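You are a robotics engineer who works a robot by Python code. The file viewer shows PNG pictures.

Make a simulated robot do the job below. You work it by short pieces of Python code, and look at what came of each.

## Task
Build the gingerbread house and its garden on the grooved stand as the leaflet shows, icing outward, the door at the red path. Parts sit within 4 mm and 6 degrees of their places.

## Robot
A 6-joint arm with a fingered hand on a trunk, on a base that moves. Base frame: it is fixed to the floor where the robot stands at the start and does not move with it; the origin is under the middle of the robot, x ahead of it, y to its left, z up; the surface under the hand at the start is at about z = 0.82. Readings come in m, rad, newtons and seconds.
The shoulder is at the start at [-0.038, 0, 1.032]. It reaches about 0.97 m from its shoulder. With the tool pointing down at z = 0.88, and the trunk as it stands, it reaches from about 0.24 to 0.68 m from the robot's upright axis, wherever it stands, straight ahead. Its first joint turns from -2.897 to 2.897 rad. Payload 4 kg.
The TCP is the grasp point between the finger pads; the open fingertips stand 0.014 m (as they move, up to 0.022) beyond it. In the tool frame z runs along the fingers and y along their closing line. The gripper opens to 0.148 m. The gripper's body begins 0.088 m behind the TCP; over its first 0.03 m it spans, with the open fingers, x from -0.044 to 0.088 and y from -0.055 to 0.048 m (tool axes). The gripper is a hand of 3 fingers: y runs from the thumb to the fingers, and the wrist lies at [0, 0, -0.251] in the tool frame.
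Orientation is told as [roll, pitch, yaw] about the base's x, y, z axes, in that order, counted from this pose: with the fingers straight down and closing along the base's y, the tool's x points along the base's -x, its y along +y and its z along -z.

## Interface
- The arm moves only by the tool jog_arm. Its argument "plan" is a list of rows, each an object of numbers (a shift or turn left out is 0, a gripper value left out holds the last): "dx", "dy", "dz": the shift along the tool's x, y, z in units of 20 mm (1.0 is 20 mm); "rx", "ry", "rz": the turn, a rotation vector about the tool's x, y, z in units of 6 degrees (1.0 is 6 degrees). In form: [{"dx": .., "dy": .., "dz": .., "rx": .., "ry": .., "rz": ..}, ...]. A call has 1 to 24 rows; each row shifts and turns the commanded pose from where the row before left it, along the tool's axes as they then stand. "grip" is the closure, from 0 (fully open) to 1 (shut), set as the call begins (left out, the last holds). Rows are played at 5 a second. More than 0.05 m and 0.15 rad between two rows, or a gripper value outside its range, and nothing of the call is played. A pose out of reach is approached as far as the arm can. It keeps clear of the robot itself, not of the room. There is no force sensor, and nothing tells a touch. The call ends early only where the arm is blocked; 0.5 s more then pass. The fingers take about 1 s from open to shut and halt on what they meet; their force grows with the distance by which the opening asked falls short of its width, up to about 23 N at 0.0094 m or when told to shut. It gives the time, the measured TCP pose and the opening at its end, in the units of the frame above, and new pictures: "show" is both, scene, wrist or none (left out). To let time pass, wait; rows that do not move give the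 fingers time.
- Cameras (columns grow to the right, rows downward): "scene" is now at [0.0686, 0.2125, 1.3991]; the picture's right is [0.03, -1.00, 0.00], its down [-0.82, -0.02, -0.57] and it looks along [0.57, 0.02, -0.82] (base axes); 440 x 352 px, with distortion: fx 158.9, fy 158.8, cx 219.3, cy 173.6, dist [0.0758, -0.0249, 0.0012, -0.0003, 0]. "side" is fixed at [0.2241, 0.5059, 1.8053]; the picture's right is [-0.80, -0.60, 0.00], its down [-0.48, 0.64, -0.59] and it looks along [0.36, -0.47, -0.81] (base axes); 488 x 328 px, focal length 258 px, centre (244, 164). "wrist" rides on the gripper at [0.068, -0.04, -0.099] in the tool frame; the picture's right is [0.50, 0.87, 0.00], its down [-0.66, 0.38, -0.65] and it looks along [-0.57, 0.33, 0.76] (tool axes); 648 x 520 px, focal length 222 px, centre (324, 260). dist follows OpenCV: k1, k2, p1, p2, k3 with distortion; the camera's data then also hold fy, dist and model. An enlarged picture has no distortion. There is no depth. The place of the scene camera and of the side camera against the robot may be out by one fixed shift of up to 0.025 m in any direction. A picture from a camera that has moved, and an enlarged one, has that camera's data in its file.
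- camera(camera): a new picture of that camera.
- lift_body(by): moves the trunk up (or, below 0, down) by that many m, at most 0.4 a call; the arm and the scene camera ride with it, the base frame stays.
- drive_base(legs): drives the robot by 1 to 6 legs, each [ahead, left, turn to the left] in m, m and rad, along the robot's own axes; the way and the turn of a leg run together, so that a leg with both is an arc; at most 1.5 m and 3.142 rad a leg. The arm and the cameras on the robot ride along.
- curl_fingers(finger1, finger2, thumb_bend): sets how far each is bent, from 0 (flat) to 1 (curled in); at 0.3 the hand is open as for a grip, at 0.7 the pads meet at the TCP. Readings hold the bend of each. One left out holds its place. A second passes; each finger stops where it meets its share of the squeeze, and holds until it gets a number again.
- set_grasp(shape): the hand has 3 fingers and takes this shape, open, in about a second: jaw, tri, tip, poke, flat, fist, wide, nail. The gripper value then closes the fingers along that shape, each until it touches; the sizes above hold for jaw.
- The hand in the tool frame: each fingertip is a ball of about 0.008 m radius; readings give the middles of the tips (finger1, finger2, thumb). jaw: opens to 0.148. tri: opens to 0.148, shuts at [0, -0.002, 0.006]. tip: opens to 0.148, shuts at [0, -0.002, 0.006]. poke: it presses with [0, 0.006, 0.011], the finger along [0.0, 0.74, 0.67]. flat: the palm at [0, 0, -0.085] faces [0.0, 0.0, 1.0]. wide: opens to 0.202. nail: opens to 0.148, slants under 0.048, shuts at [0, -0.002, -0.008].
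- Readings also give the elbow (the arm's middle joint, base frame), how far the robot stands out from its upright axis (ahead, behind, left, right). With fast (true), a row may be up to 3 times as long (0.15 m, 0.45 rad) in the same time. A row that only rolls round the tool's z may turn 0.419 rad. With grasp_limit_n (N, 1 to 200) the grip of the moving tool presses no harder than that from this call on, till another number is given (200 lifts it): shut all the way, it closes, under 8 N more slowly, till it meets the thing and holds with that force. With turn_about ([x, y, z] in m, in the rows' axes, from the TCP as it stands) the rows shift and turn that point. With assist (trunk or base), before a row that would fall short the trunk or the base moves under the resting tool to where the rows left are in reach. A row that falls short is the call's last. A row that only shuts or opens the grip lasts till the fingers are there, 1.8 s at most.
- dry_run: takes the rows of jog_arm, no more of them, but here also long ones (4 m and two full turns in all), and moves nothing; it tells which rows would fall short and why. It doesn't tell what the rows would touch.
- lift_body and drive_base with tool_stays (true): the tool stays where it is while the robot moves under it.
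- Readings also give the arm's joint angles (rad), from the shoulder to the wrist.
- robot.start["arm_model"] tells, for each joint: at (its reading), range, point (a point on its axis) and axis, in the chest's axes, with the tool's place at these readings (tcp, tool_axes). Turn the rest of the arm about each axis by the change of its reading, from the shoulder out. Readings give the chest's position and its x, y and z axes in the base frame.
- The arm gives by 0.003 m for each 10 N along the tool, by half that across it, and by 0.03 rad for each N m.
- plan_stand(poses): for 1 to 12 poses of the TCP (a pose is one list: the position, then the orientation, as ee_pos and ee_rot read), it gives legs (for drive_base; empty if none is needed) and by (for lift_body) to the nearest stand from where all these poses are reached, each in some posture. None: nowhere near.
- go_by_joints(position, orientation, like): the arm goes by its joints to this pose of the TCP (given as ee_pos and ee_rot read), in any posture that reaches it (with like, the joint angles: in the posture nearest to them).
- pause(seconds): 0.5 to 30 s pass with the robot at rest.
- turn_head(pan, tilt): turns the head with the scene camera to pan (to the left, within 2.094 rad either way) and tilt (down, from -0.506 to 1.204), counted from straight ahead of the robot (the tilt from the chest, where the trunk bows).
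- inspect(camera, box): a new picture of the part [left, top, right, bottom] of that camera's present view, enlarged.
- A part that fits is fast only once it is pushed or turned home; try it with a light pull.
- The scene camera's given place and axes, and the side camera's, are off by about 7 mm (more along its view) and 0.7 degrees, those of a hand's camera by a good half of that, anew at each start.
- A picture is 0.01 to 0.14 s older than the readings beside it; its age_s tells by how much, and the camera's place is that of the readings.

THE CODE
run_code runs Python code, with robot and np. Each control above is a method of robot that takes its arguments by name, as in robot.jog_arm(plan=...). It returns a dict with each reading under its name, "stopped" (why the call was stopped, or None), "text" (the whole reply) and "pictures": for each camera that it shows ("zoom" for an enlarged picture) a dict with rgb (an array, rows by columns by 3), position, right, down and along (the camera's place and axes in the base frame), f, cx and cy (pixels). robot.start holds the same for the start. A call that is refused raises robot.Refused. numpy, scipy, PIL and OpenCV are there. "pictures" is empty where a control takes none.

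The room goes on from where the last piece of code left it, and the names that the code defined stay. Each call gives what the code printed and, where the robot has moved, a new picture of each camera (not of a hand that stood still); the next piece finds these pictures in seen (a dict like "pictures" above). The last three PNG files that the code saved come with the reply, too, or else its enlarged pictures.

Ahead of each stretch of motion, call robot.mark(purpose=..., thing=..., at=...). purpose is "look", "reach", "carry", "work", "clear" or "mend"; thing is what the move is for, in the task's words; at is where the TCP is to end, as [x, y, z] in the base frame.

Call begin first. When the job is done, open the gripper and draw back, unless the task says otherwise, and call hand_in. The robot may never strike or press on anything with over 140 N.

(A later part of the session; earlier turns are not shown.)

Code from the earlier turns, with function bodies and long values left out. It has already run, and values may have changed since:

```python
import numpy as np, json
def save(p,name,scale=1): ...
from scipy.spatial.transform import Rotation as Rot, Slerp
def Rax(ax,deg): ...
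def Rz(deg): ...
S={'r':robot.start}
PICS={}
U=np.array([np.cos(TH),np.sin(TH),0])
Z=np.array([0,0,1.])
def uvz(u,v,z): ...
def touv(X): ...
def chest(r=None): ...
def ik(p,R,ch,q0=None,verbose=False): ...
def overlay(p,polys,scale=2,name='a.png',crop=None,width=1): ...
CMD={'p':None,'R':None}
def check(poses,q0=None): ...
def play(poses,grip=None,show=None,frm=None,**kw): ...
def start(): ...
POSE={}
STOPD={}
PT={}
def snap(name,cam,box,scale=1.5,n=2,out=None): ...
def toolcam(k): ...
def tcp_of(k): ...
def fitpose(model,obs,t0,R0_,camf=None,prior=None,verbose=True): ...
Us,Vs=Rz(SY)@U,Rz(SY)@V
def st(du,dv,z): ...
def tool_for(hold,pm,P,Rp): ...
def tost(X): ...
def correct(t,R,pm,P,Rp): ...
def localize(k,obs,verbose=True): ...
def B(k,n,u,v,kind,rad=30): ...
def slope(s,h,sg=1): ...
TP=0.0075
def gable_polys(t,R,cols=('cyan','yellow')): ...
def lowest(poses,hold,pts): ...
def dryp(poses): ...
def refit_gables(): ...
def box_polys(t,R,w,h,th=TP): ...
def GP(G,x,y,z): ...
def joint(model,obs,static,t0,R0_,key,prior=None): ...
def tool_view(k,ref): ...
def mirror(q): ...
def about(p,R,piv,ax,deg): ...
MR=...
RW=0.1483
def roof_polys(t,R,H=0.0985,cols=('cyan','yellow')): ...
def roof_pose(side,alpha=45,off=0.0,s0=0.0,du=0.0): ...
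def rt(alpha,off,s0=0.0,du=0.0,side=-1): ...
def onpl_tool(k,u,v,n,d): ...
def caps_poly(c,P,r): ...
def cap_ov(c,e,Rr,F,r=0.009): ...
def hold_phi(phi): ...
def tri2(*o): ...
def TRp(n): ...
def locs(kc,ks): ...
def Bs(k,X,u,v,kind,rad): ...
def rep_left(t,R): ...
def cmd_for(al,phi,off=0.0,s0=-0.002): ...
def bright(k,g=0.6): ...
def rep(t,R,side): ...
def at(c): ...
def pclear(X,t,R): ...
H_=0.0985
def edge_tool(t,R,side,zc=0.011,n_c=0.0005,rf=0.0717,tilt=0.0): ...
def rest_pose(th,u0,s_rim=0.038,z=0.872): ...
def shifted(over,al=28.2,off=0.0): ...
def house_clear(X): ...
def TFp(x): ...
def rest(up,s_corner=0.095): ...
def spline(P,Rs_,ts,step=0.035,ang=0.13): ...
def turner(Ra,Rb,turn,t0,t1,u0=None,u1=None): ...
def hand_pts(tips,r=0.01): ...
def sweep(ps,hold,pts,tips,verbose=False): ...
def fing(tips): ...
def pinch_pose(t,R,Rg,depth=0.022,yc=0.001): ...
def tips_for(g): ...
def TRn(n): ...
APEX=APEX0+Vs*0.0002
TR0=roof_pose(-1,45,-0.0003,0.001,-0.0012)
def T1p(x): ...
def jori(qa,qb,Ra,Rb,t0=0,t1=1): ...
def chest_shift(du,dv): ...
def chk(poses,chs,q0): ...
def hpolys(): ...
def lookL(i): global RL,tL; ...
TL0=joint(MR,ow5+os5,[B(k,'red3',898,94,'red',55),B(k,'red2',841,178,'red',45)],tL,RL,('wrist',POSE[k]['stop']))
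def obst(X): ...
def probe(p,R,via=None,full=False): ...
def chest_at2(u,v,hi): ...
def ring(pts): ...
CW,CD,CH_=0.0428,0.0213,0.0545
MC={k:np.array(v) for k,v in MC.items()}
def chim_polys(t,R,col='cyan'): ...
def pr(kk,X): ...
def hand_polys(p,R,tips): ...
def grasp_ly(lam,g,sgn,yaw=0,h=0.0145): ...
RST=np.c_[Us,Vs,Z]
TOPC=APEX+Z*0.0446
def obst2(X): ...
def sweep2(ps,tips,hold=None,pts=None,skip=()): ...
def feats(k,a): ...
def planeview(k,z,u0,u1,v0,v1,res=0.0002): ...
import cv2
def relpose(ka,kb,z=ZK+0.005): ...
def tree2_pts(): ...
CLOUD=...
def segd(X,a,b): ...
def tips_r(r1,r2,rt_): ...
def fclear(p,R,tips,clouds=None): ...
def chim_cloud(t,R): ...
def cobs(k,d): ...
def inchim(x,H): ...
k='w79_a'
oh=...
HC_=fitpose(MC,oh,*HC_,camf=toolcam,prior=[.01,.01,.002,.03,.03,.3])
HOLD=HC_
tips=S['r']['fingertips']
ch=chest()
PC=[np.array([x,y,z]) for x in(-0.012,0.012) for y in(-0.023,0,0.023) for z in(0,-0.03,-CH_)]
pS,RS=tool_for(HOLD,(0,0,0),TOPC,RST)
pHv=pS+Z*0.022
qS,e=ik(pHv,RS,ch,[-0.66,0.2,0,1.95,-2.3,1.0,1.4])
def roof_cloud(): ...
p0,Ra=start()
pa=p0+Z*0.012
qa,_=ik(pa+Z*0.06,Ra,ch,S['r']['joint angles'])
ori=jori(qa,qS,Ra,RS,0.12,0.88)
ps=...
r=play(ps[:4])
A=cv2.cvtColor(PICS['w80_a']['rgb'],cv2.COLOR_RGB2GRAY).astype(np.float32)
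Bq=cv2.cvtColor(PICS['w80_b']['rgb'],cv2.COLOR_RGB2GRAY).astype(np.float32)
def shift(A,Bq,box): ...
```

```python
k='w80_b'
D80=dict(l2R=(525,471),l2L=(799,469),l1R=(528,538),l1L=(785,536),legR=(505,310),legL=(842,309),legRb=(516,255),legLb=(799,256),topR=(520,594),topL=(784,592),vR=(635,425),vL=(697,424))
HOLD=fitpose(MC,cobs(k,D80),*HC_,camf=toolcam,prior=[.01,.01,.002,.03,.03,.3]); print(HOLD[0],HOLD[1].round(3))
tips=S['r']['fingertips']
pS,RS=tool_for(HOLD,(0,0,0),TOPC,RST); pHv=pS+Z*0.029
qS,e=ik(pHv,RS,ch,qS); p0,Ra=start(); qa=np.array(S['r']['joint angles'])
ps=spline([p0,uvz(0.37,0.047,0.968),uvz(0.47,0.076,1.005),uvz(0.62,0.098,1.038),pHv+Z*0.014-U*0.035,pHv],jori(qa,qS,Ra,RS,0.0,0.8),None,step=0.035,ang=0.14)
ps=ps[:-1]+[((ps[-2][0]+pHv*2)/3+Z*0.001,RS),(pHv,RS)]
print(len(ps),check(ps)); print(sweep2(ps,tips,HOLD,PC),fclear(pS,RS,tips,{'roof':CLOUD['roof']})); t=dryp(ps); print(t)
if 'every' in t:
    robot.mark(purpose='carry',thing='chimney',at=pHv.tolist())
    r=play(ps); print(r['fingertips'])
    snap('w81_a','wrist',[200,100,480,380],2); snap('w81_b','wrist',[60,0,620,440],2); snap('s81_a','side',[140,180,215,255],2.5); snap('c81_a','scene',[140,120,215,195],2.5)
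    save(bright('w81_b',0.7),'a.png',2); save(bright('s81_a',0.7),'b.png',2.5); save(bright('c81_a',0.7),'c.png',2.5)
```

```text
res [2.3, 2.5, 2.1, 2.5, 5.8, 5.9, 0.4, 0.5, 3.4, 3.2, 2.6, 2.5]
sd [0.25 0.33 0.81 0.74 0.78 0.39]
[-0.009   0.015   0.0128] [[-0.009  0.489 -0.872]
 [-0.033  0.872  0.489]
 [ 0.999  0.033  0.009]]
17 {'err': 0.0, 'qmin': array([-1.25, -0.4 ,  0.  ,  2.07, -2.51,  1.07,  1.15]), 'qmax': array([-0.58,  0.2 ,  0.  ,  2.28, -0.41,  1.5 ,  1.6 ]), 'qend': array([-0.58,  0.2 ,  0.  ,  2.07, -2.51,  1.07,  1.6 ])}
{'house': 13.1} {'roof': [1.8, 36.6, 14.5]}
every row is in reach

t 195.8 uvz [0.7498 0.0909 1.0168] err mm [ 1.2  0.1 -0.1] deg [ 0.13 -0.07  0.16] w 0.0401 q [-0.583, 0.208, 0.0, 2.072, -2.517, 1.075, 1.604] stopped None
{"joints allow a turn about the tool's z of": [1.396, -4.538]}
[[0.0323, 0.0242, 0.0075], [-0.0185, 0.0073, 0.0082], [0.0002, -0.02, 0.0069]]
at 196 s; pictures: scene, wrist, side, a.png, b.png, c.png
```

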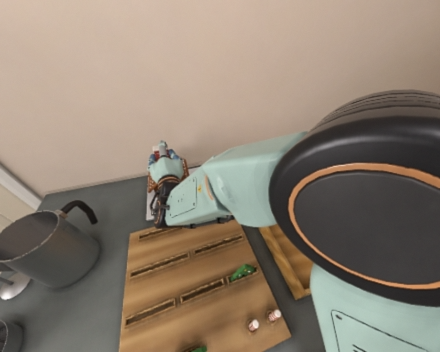

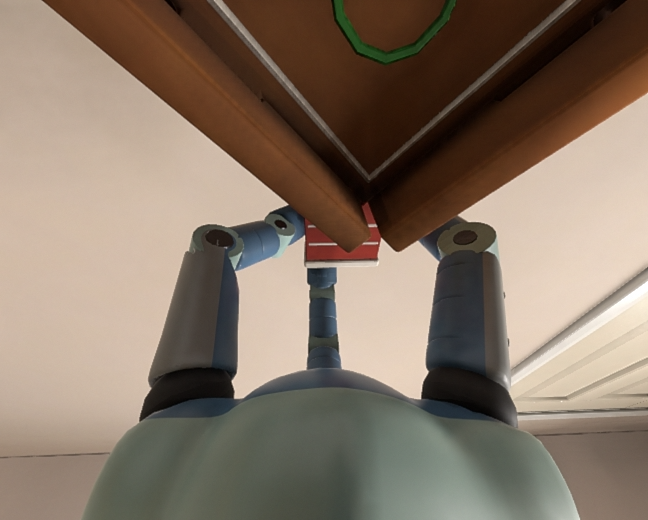

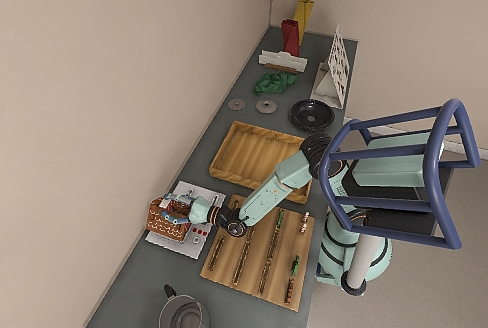

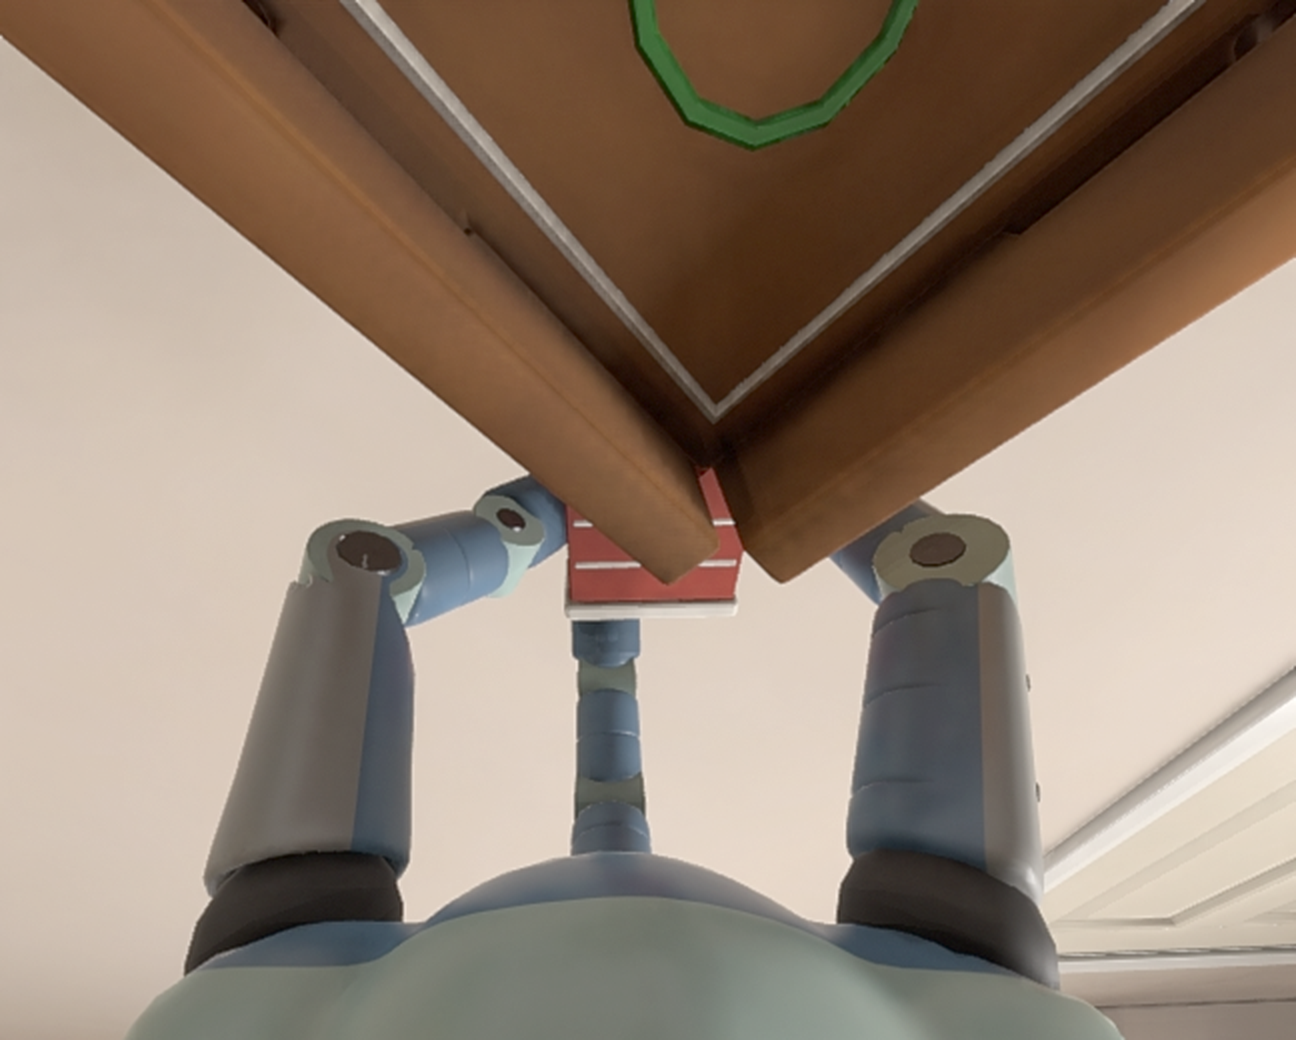

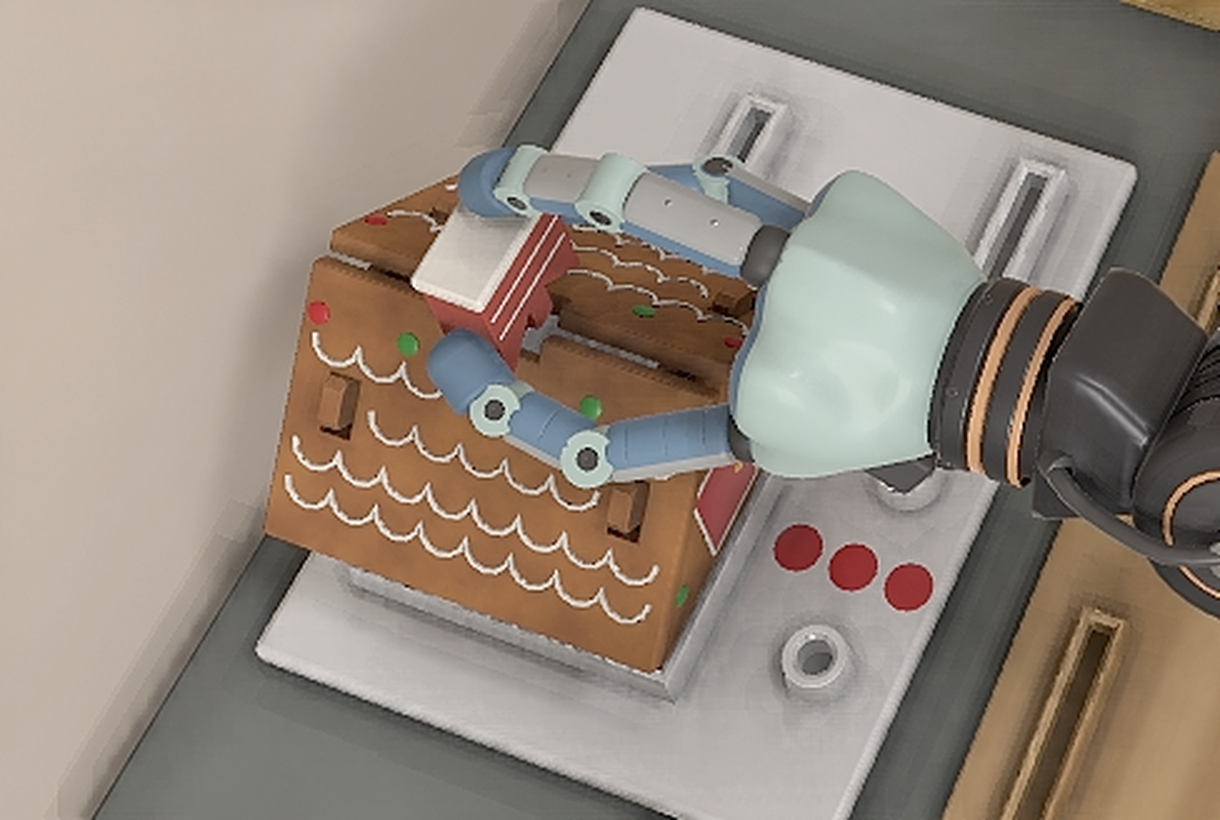

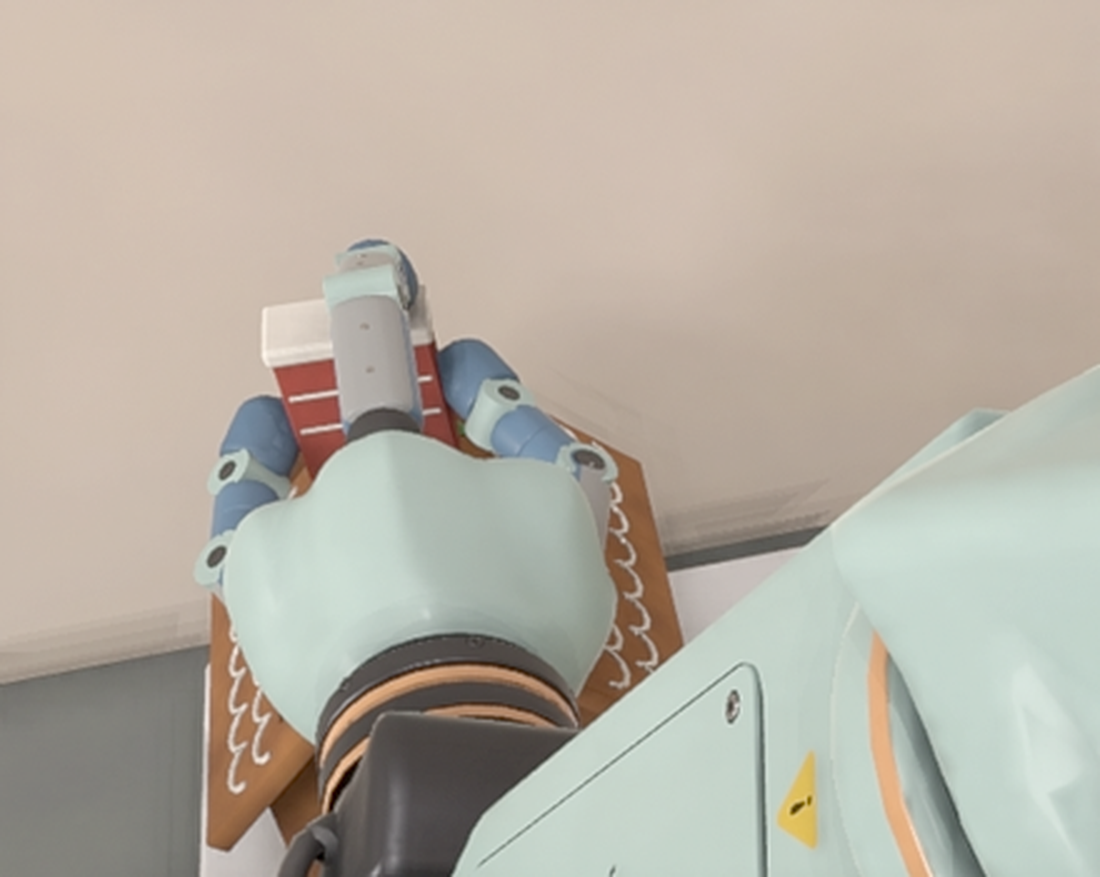

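```python
ks='s68_a'; kc='c68_a'
SST=lambda ks:[B(ks,'red1',798,547,'red',40),B(ks,'red2',853,567,'red',40),B(ks,'red3',908,587,'red',40),(ks,'sockL',815,656)]
localize(ks,SST(ks)+[(ks,'sockR',906,463)]); localize('s81_a',SST('s81_a'))
print(pr(kc,PT['treeslot']),pr(kc,PT['fslot']),pr(kc,PT['st_BR']))
localize(kc,[(kc,'treeslot',762,573),(kc,'fslot',808,827),(kc,'st_BR',841,449)])
oR=[B(ks,'redR',376,220,'red',20),B(ks,'gR',463,250,'green',20),B(ks,'gL',643,311,'green',20),B(ks,'redL',734,342,'red',20),(ks,(-RW/2,0,-H_),849,281),(ks,(RW/2,0,-H_),491,162),
    B(kc,'redR',321,284,'red',20),B(kc,'gR',329,347,'green',20),B(kc,'gL',346,488,'green',20),B(kc,'redL',358,569,'red',20),(kc,(-RW/2,0,-H_),599,684),(kc,(RW/2,0,-H_),527,383)]
TR0=fitpose(MR,oR,*TR0); rep(*TR0,-1)
oL=[B(ks,'redL',318,313,'red',22),B(ks,'gL',408,344,'green',22),B(ks,'gR',590,408,'green',22),B(ks,'redR',683,440,'red',22),(ks,(RW/2,0,-H_),654,671),(ks,(-RW/2,0,-H_),264,532),
    B(kc,'redL',202,304,'red',20),B(kc,'gL',205,368,'green',20),B(kc,'gR',214,514,'green',20),B(kc,'redR',219,597,'red',20),(kc,(RW/2,0,-H_),62,800),(kc,(-RW/2,0,-H_),66,472)]
TL0=fitpose(MR,oL,*TL0); rep(*TL0,+1)
for T_ in (TR0,TL0): print([tost(T_[0]+T_[1]@np.array(x)).round(4).tolist() for x in((-0.0128,TP,-0.008),(0.0128,TP,-0.008),(0,0,-0.02))])
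print(tost(APEX))
overlay(bright(kc),roof_polys(*TR0)+roof_polys(*TL0),2.5,'a.png')
overlay(bright('w81_b'),roof_polys(*TR0)+roof_polys(*TL0)+[([PT['d_icing_apex']],'lime')],2,'b.png')
p_,R_=tcp_of('w81_b'); tcN,RcN=p_+R_@HOLD[0],R_@HOLD[1]
overlay(bright('s81_a'),chim_polys(tcN,RcN),2.5,'c.png')
```

```text
s68_a shift [-0.   0.  -0.1  0.   0.1 -0. ] res [0.08 0.16 0.16 0.16 0.32]
s81_a shift [-0.1  0.   0.   0.   0.  -0. ] res [0.16 0.16 0.08 0.16]
[764.3 577. ] [804.8 836.6] [840.5 448.6]
c68_a shift [-1.7  0.2 -0.2  0.1  0.2 -0.3] res [1.12 2.08 1.6 ]
res [1.2, 1.3, 1.2, 1.0, 1.2, 1.1, 1.0, 0.8, 0.9, 1.2, 1.3, 0.5]
sd [0.6  0.37 0.72 0.46 0.34 0.24]
alpha 44.6  gap to shoulder 0.0 mm  s0 0.2  du -1.3 yaw/roll [-0.21  0.24]
  lug corners in plate (x,depth from underside,s): [(-53.4, 11.6, 36.4), (-53.4, 14.1, 38.9), (-53.4, 14.0, 50.9), (-53.3, 11.5, 53.4)]
  lug corners in plate (x,depth from underside,s): [(55.8, 12.0, 35.9), (55.8, 14.5, 38.4), (55.8, 14.4, 50.4), (55.9, 11.9, 53.0)]
res [1.8, 1.6, 0.9, 1.1, 1.2, 0.3, 0.3, 0.3, 1.4, 1.5, 0.7, 2.0]
sd [0.53 0.36 0.67 0.43 0.38 0.23]
alpha 45.1  gap to shoulder 1.0 mm  s0 1.7  du -1.5 yaw/roll [-0.  -0.5]
  lug corners in plate (x,depth from underside,s): [(53.2, 10.4, 35.1), (53.2, 12.9, 37.5), (53.1, 12.9, 49.6), (53.1, 10.4, 52.1)]
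  lug corners in plate (x,depth from underside,s): [(-56.0, 10.4, 34.1), (-56.0, 12.9, 36.6), (-56.1, 12.9, 48.6), (-56.1, 10.4, 51.2)]
[[-0.0133, -0.0054, 0.9524], [0.0123, -0.0054, 0.9523], [-0.0005, -0.0192, 0.9493]]
[[0.0123, 0.0077, 0.9524], [-0.0133, 0.0076, 0.9526], [-0.0006, 0.0214, 0.9493]]
[0.0007 0.     0.9585]
at 196 s; pictures: a.png, b.png, c.png
```

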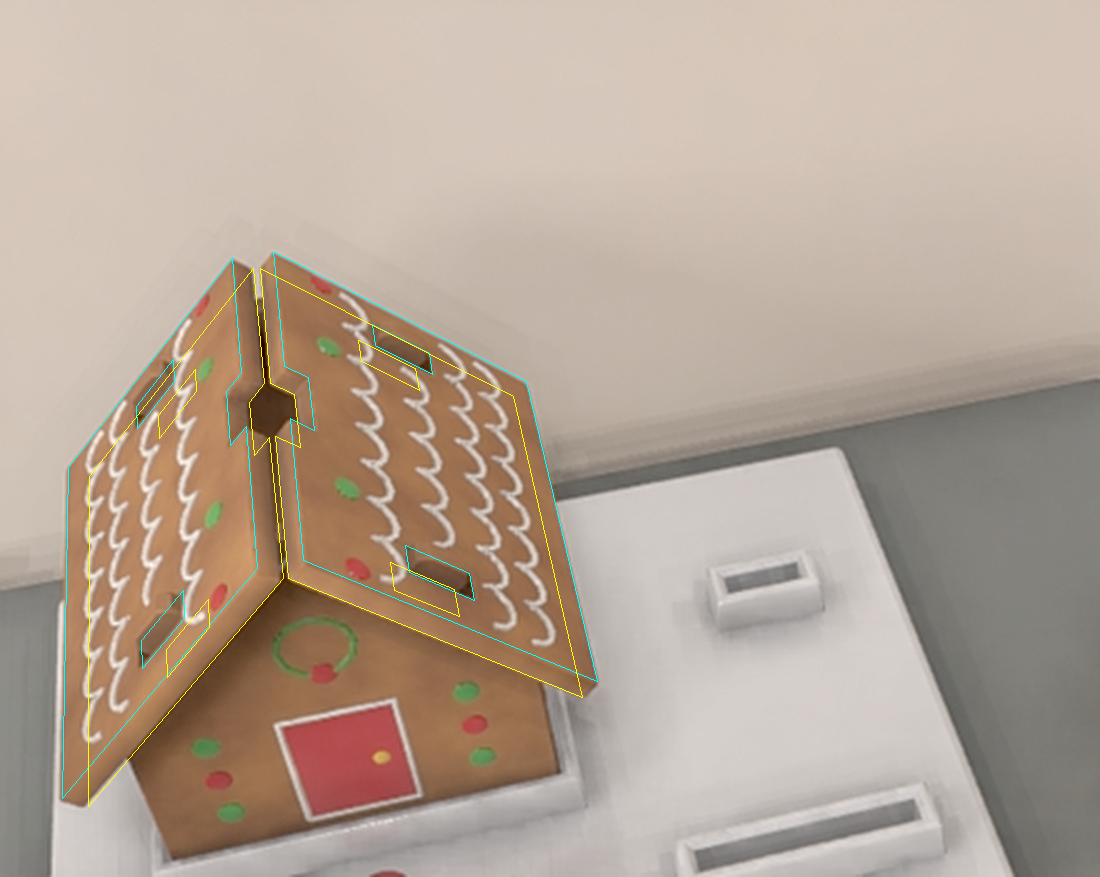

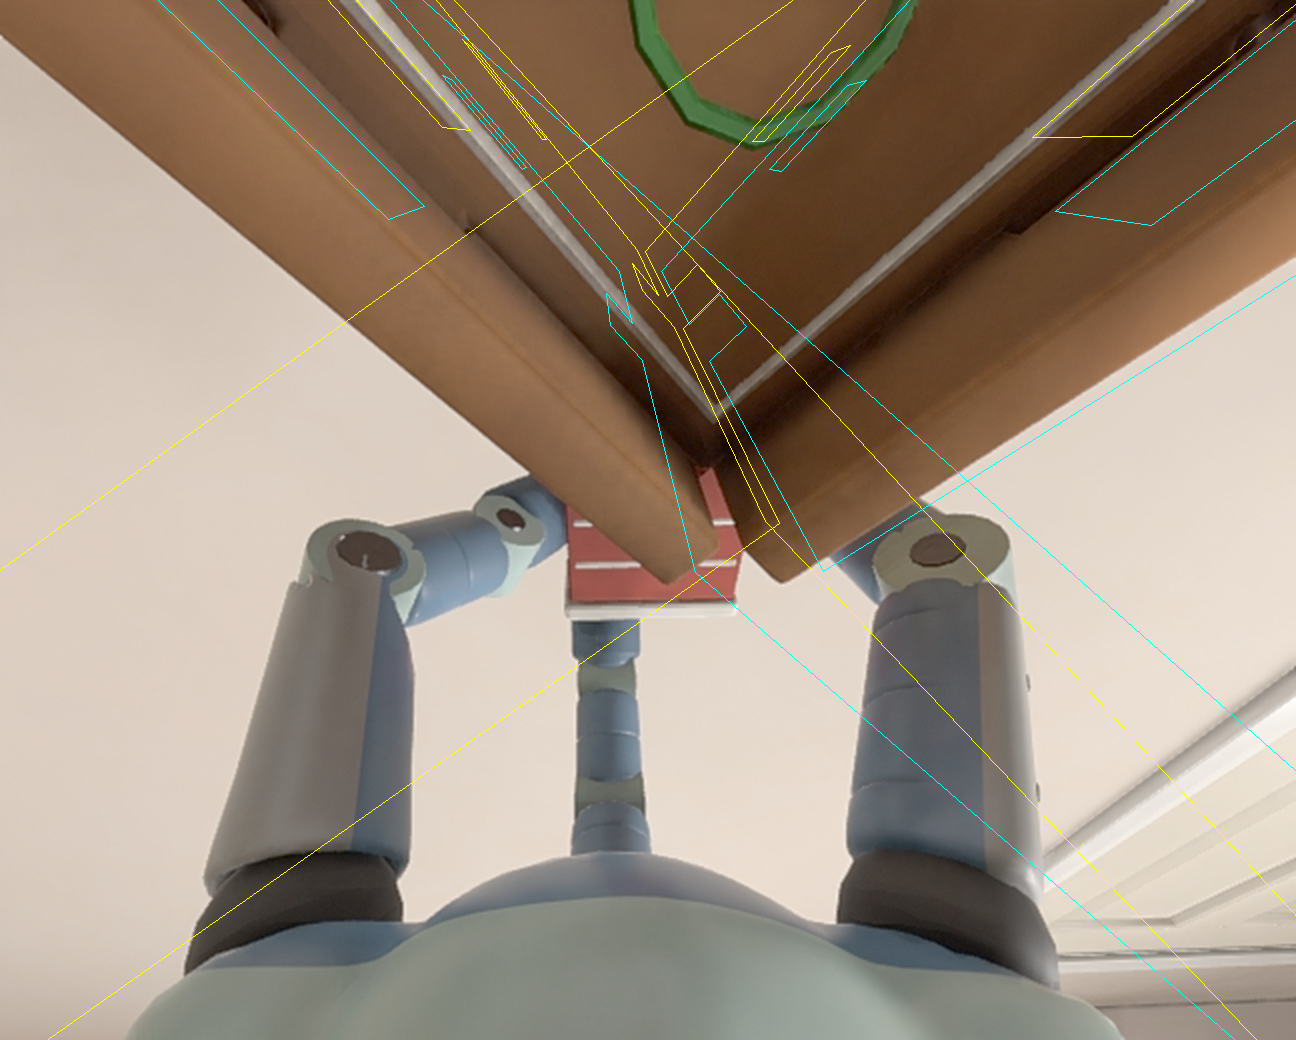

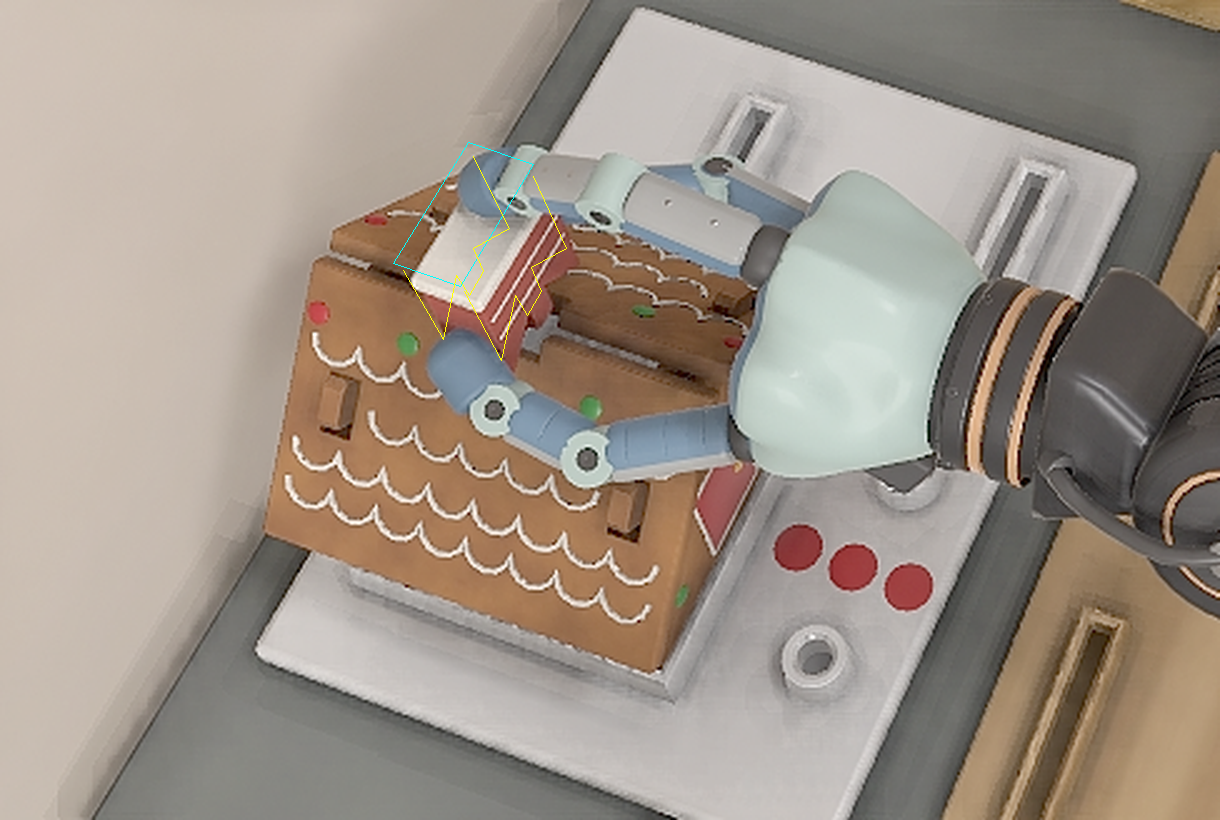

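```python
snap('s81_b','side',[155,186,200,222],2.5,n=3); snap('c81_b','scene',[144,136,184,168],2.5,n=3)
save(bright('s81_b',0.7),'a.png',2.5); save(bright('c81_b',0.7),'b.png',2.5); save(bright('w81_a',0.55),'c.png',2)
```

```text
at 196 s; pictures: a.png, b.png, c.png
```

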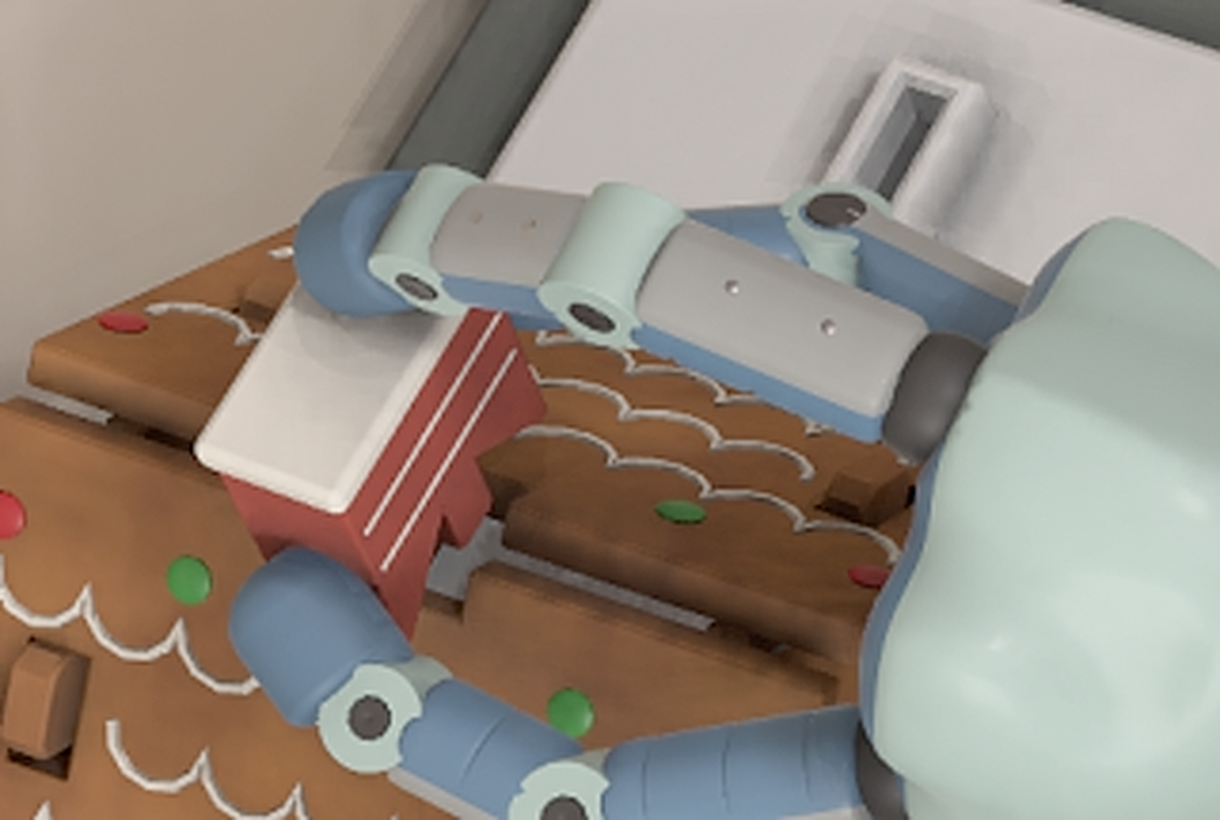

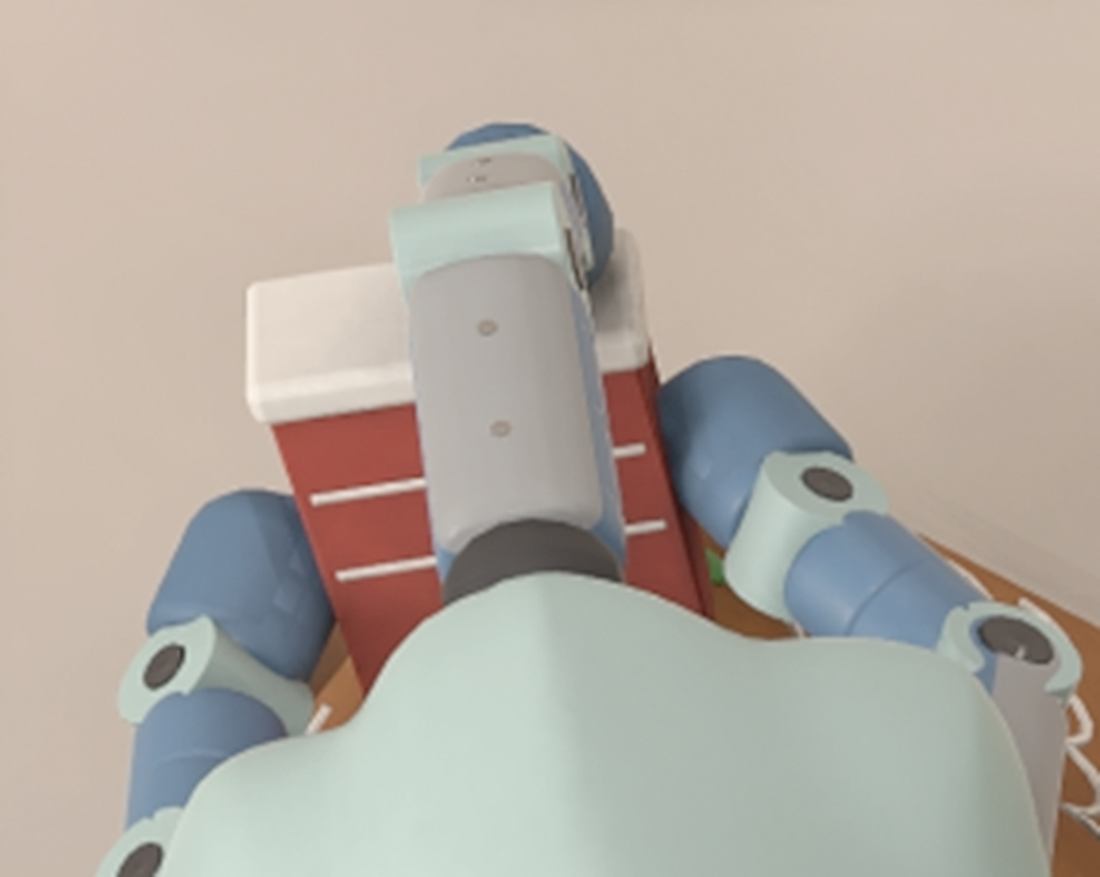

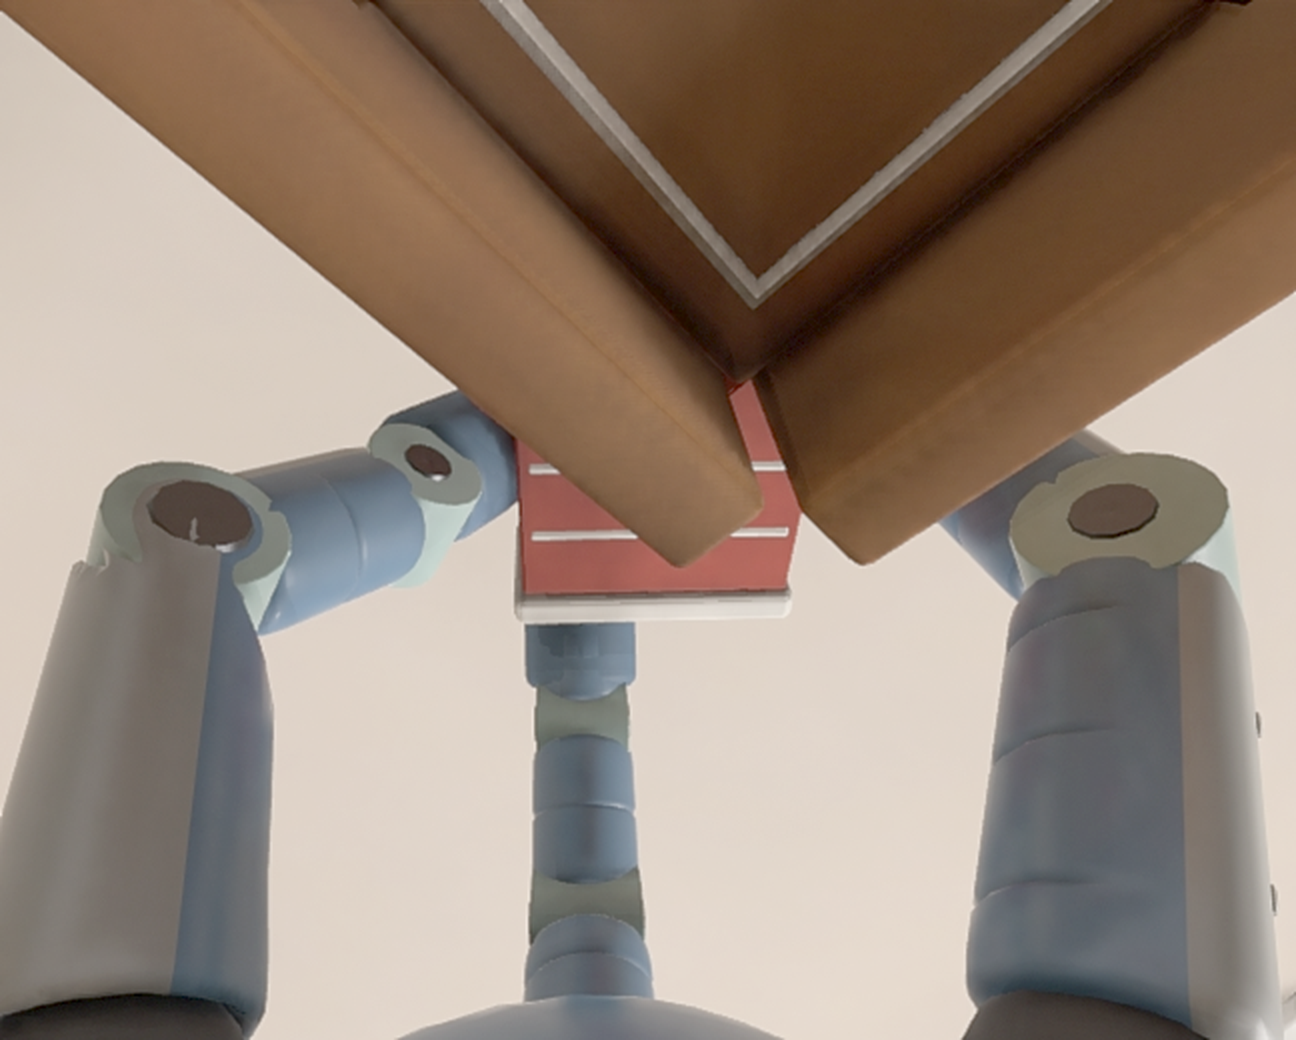

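```python
TLn=lambda n: TL0[0]+TL0[1]@np.array(MR[n] if isinstance(n,str) else n)
kc='c81_a'
print(pr(kc,TLn((RW/2,0,-H_))),pr(kc,TLn((RW/2,TP,-H_))),pr(kc,TRn((RW/2,0,-H_))))
localize(kc,[(kc,TLn((RW/2,0,-H_)),206,844),(kc,TLn((RW/2,TP,-H_)),225,852),(kc,TRn((RW/2,0,-H_)),640,459)])
ks,kc,kw='s81_b','c81_b','w81_a'
osd=[(ks,'l1FL',365,535),(ks,'l1FR',500,314),(ks,'l2FL',383,570),(ks,'l2FR',515,350),(ks,'capBL',198,446),(ks,'capFL',336,496),(ks,(-CD/2,-CW/2,-CH_+0.001),547,412)]
osc=[(kc,'l1FL',311,500),(kc,'l1FR',645,449),(kc,'l2FL',336,577),(kc,'l2FR',666,525),(kc,'capBL',251,286),(kc,'capFL',254,388)]
ow=[(kw,'l2FR',529,469),(kw,'l1FR',532,537),(kw,'l1FL',788,533),(kw,(-CD/2,-CW/2,-0.006),525,593),(kw,(-CD/2,CW/2,-0.006),788,589)]
stat=[(kw,TRn((-RW/2+0.0003,0.0003,-0.0003)),680,570),(kw,TLn((RW/2-0.0003,0.0003,-0.0003)),863,567),(kw,TRn((-RW/2+0.0003,TP-0.0003,-0.0003)),765,508),(kw,TLn((RW/2-0.0003,TP-0.0003,-0.0003)),801,511)]
t1,R1=fitpose(MC,osd+osc,tcN,RcN); print('side+scene',tost(t1),np.degrees(Rot.from_matrix(R1@RST.T).as_rotvec())@RST)
t2,R2=joint(MC,ow+osd+osc,stat,t1,R1,('wrist',POSE[kw]['stop'])); print('joint',tost(t2),np.degrees(Rot.from_matrix(R2@RST.T).as_rotvec())@RST)
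print('by readings',tost(tcN))
p_,R_=tcp_of(kw); print('tcp true',tost(p_),'cmd',tost(CMD['p']),'hold',R_.T@(t2-p_),(R_.T@R2).round(3))
print('tenon',tost(t1+R1@np.array([0,0,-CH_])),tost(t2+R2@np.array([0,0,-CH_])))
overlay(bright(ks,0.7),chim_polys(t2,R2)+roof_polys(*TR0)+roof_polys(*TL0),2.5,'a.png'); overlay(bright(kw,0.55),chim_polys(t2,R2)+roof_polys(*TR0)+roof_polys(*TL0),2,'b.png')
```

```text
[207.1 848.5] [230.7 855.8] [639.1 463.8]
c81_a shift [-0.  -0.2 -1.3 -0.4  0.5  0.3] res [0.48 1.44 0.88]
res [2.4, 1.0, 2.4, 1.3, 0.6, 0.3, 1.5, 1.2, 2.1, 1.2, 1.7, 6.6, 4.2]
sd [0.35 0.18 0.29 0.38 0.69 0.51]
side+scene [-0.0036  0.001   1.0242] [ 0.4862 -1.5673 -0.2942]
res [3.2 3.  2.9 3.2 3.7 2.8 1.6 2.7 1.9 0.6 0.9 0.5 0.5 1.1 0.2 1.  7.2 5.7 2.9 1.7 1.9 0.2] stop [-5.7 -0.5 -6.9  2.5  2.4 -3.6]
joint [-0.004   0.0013  1.0247] [ 0.1043 -1.2418 -0.726 ]
by readings [0.0011 0.0005 1.0315]
tcp true [-0.0168 -0.008   1.0092] cmd [-0.0117 -0.0091  1.0169] hold [-0.009   0.0154  0.0132] [[-0.034  0.492 -0.87 ]
 [-0.031  0.87   0.493]
 [ 0.999  0.043 -0.014]]
tenon [-0.0021  0.0015  0.9697] [-0.0028  0.0014  0.9702]
at 196 s; pictures: a.png, b.png
```

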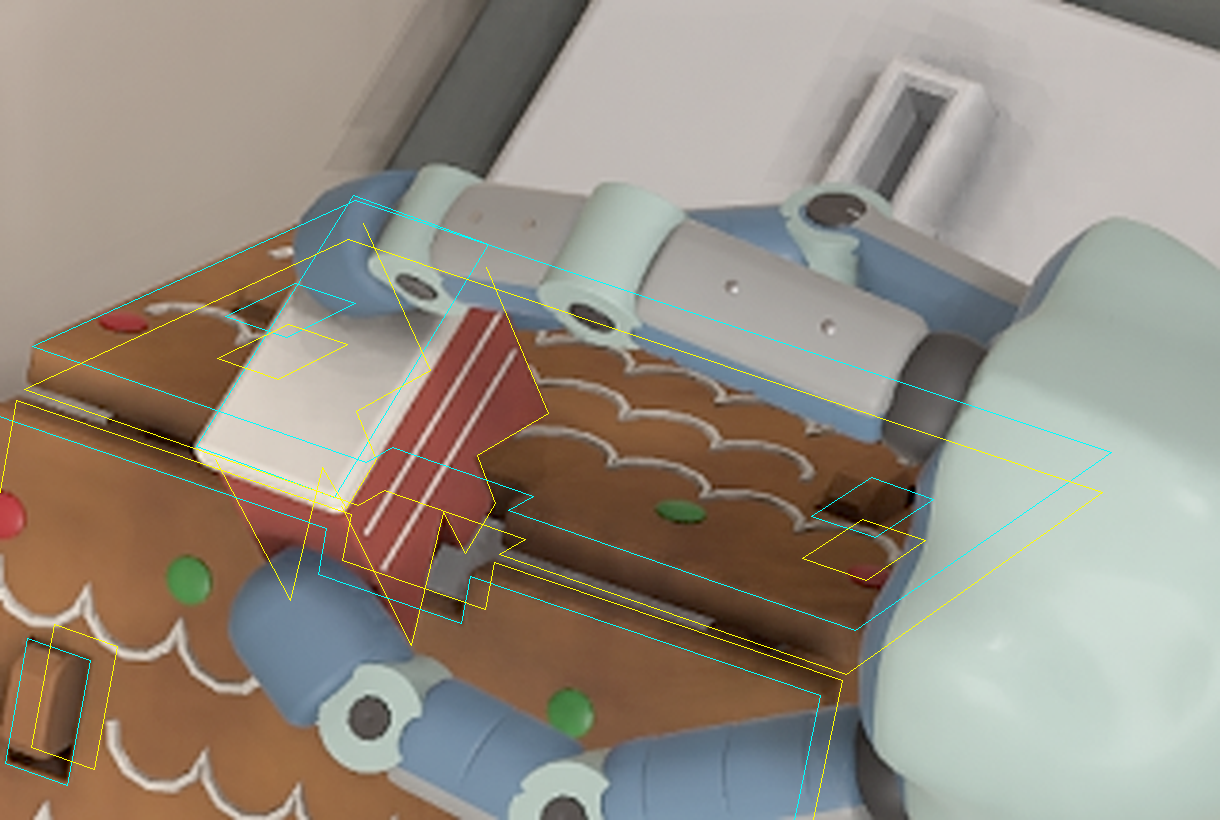

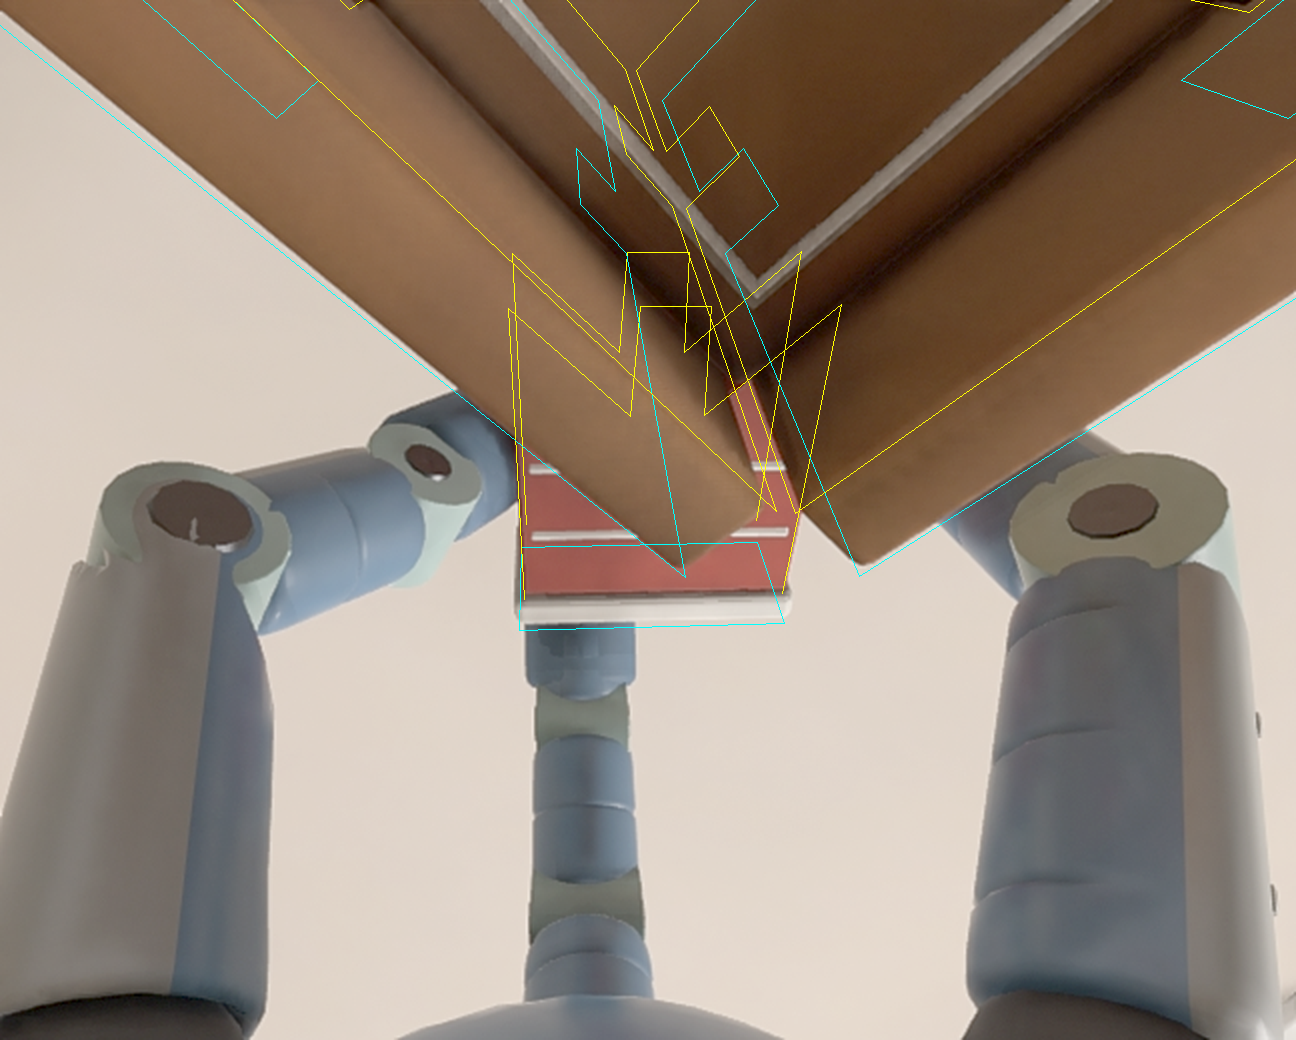

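```python
kn,e1=tri2(('s81_a',587,459),('c81_a',217,558)); dj,e2=tri2(('s81_b',369,717),('c81_b',163,666))
p_,R_=tcp_of('w81_a'); print(tost(kn),e1,tost(dj),e2,'in tool',R_.T@(kn-p_),R_.T@(dj-p_))
tips=S['r']['fingertips']; print(np.round(fing(tips)[0],4))
lat=np.array([-.5,.866,0])
for X in (kn,dj): print('axis centre',R_.T@(X-p_)-lat*0.0095)
CLOUD['roof']=roof_cloud(); TOPC=st(-0.0005,0.0011,1.0034); tcN,RcN=(t1+t2)/2,R2
HOLDc=(R_.T@(tcN-p_),R_.T@RcN)
c_dj=R_.T@(dj-p_)-lat*0.0095; c_kn=R_.T@(kn-p_)-lat*0.0095; base=np.array([0.033,0.019,-0.085])
for yaw,pit,h in ((0,0,0),(-2,0,0),(-2,1,0.001),(-3,1,0.001)):
    Rp=Rz(yaw)@Rax(Vs,pit)@RST; p,R=tool_for(HOLDc,(0,0,-CH_+0.01),TOPC+Z*(h-CH_+0.01),Rp); L=(CLOUD['roof']-p)@R
    print(yaw,pit,h,'distal %.1f proximal %.1f'%((segd(L,c_dj,c_kn)-0.0115)*1000,(segd(L,c_kn,base)-0.0125)*1000),fclear(p,R,tips,{'roof':CLOUD['roof']}))
```

```text
[-0.0561  0.0462  0.9863] [0.0007 0.0007] [-0.0227  0.0427  0.9906] [0.0006 0.0006] in tool [ 0.047   0.037  -0.0378] [ 0.0413  0.0352 -0.0045]
[[ 0.0345  0.0254  0.006 ]
 [ 0.0444  0.0295 -0.0038]
 [ 0.0527  0.0304 -0.0382]
 [ 0.0329  0.019  -0.085 ]]
axis centre [ 0.0518  0.0288 -0.0378]
axis centre [ 0.046   0.0269 -0.0045]
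0 0 0 distal 6.0 proximal 4.8 {'roof': [4.9, 36.6, 14.7]}
-2 0 0 distal 6.4 proximal 5.4 {'roof': [5.5, 36.6, 14.4]}
-2 1 0.001 distal 8.3 proximal 7.3 {'roof': [7.3, 37.7, 15.3]}
-3 1 0.001 distal 8.6 proximal 7.6 {'roof': [7.7, 37.7, 15.2]}
at 196 s; pictures: none, as the robot has not moved
```

```python
pmc=(0,0,-CH_+0.005); Rp=Rz(-1)@RST
p1,R1=correct(tcN,RcN,pmc,TOPC+Z*(0.0105-CH_+0.005),Rp); p0,Ra=start(); print(tost(p1)-tost(p0))
robot.mark(purpose='carry',thing='chimney',at=p1.tolist())
r=play([(p1+Z*0.008,R1),(p1+Z*0.004,R1),(p1,R1)])
def lookC(i):
    snap('s%d_b'%i,'side',[155,186,200,222],2.5,n=3); snap('c%d_b'%i,'scene',[144,140,184,172],2.5,n=3); snap('w%d_a'%i,'wrist',[200,130,480,410],2); snap('c%d_a'%i,'scene',[140,120,215,195],2.5)
    STOPD[('side',POSE['s%d_b'%i]['stop'])]=STOPD[('side',POSE['s81_b']['stop'])]; STOPD[('scene',POSE['c%d_b'%i]['stop'])]=STOPD[('scene',POSE['c81_b']['stop'])]
lookC(82)
tP,RP_=TOPC+Z*0.0105,Rp
overlay(bright('s82_b',0.7),chim_polys(tP,RP_),2.5,'a.png'); overlay(bright('c82_b',0.7),chim_polys(tP,RP_),2.5,'b.png'); save(bright('w82_a',0.55),'c.png',2)
```

```text
[ 0.0031 -0.     -0.0103]
t 196.6 uvz [0.7531 0.0917 1.0053] err mm [ 1.5  1.  -1.2] deg [0.11 0.15 0.13] w 0.0401 q [-0.581, 0.223, 0.0, 2.063, -2.501, 1.059, 1.599] stopped None
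{"joints allow a turn about the tool's z of": [1.396, -4.538]}
at 197 s; pictures: scene, wrist, side, a.png, b.png, c.png
```

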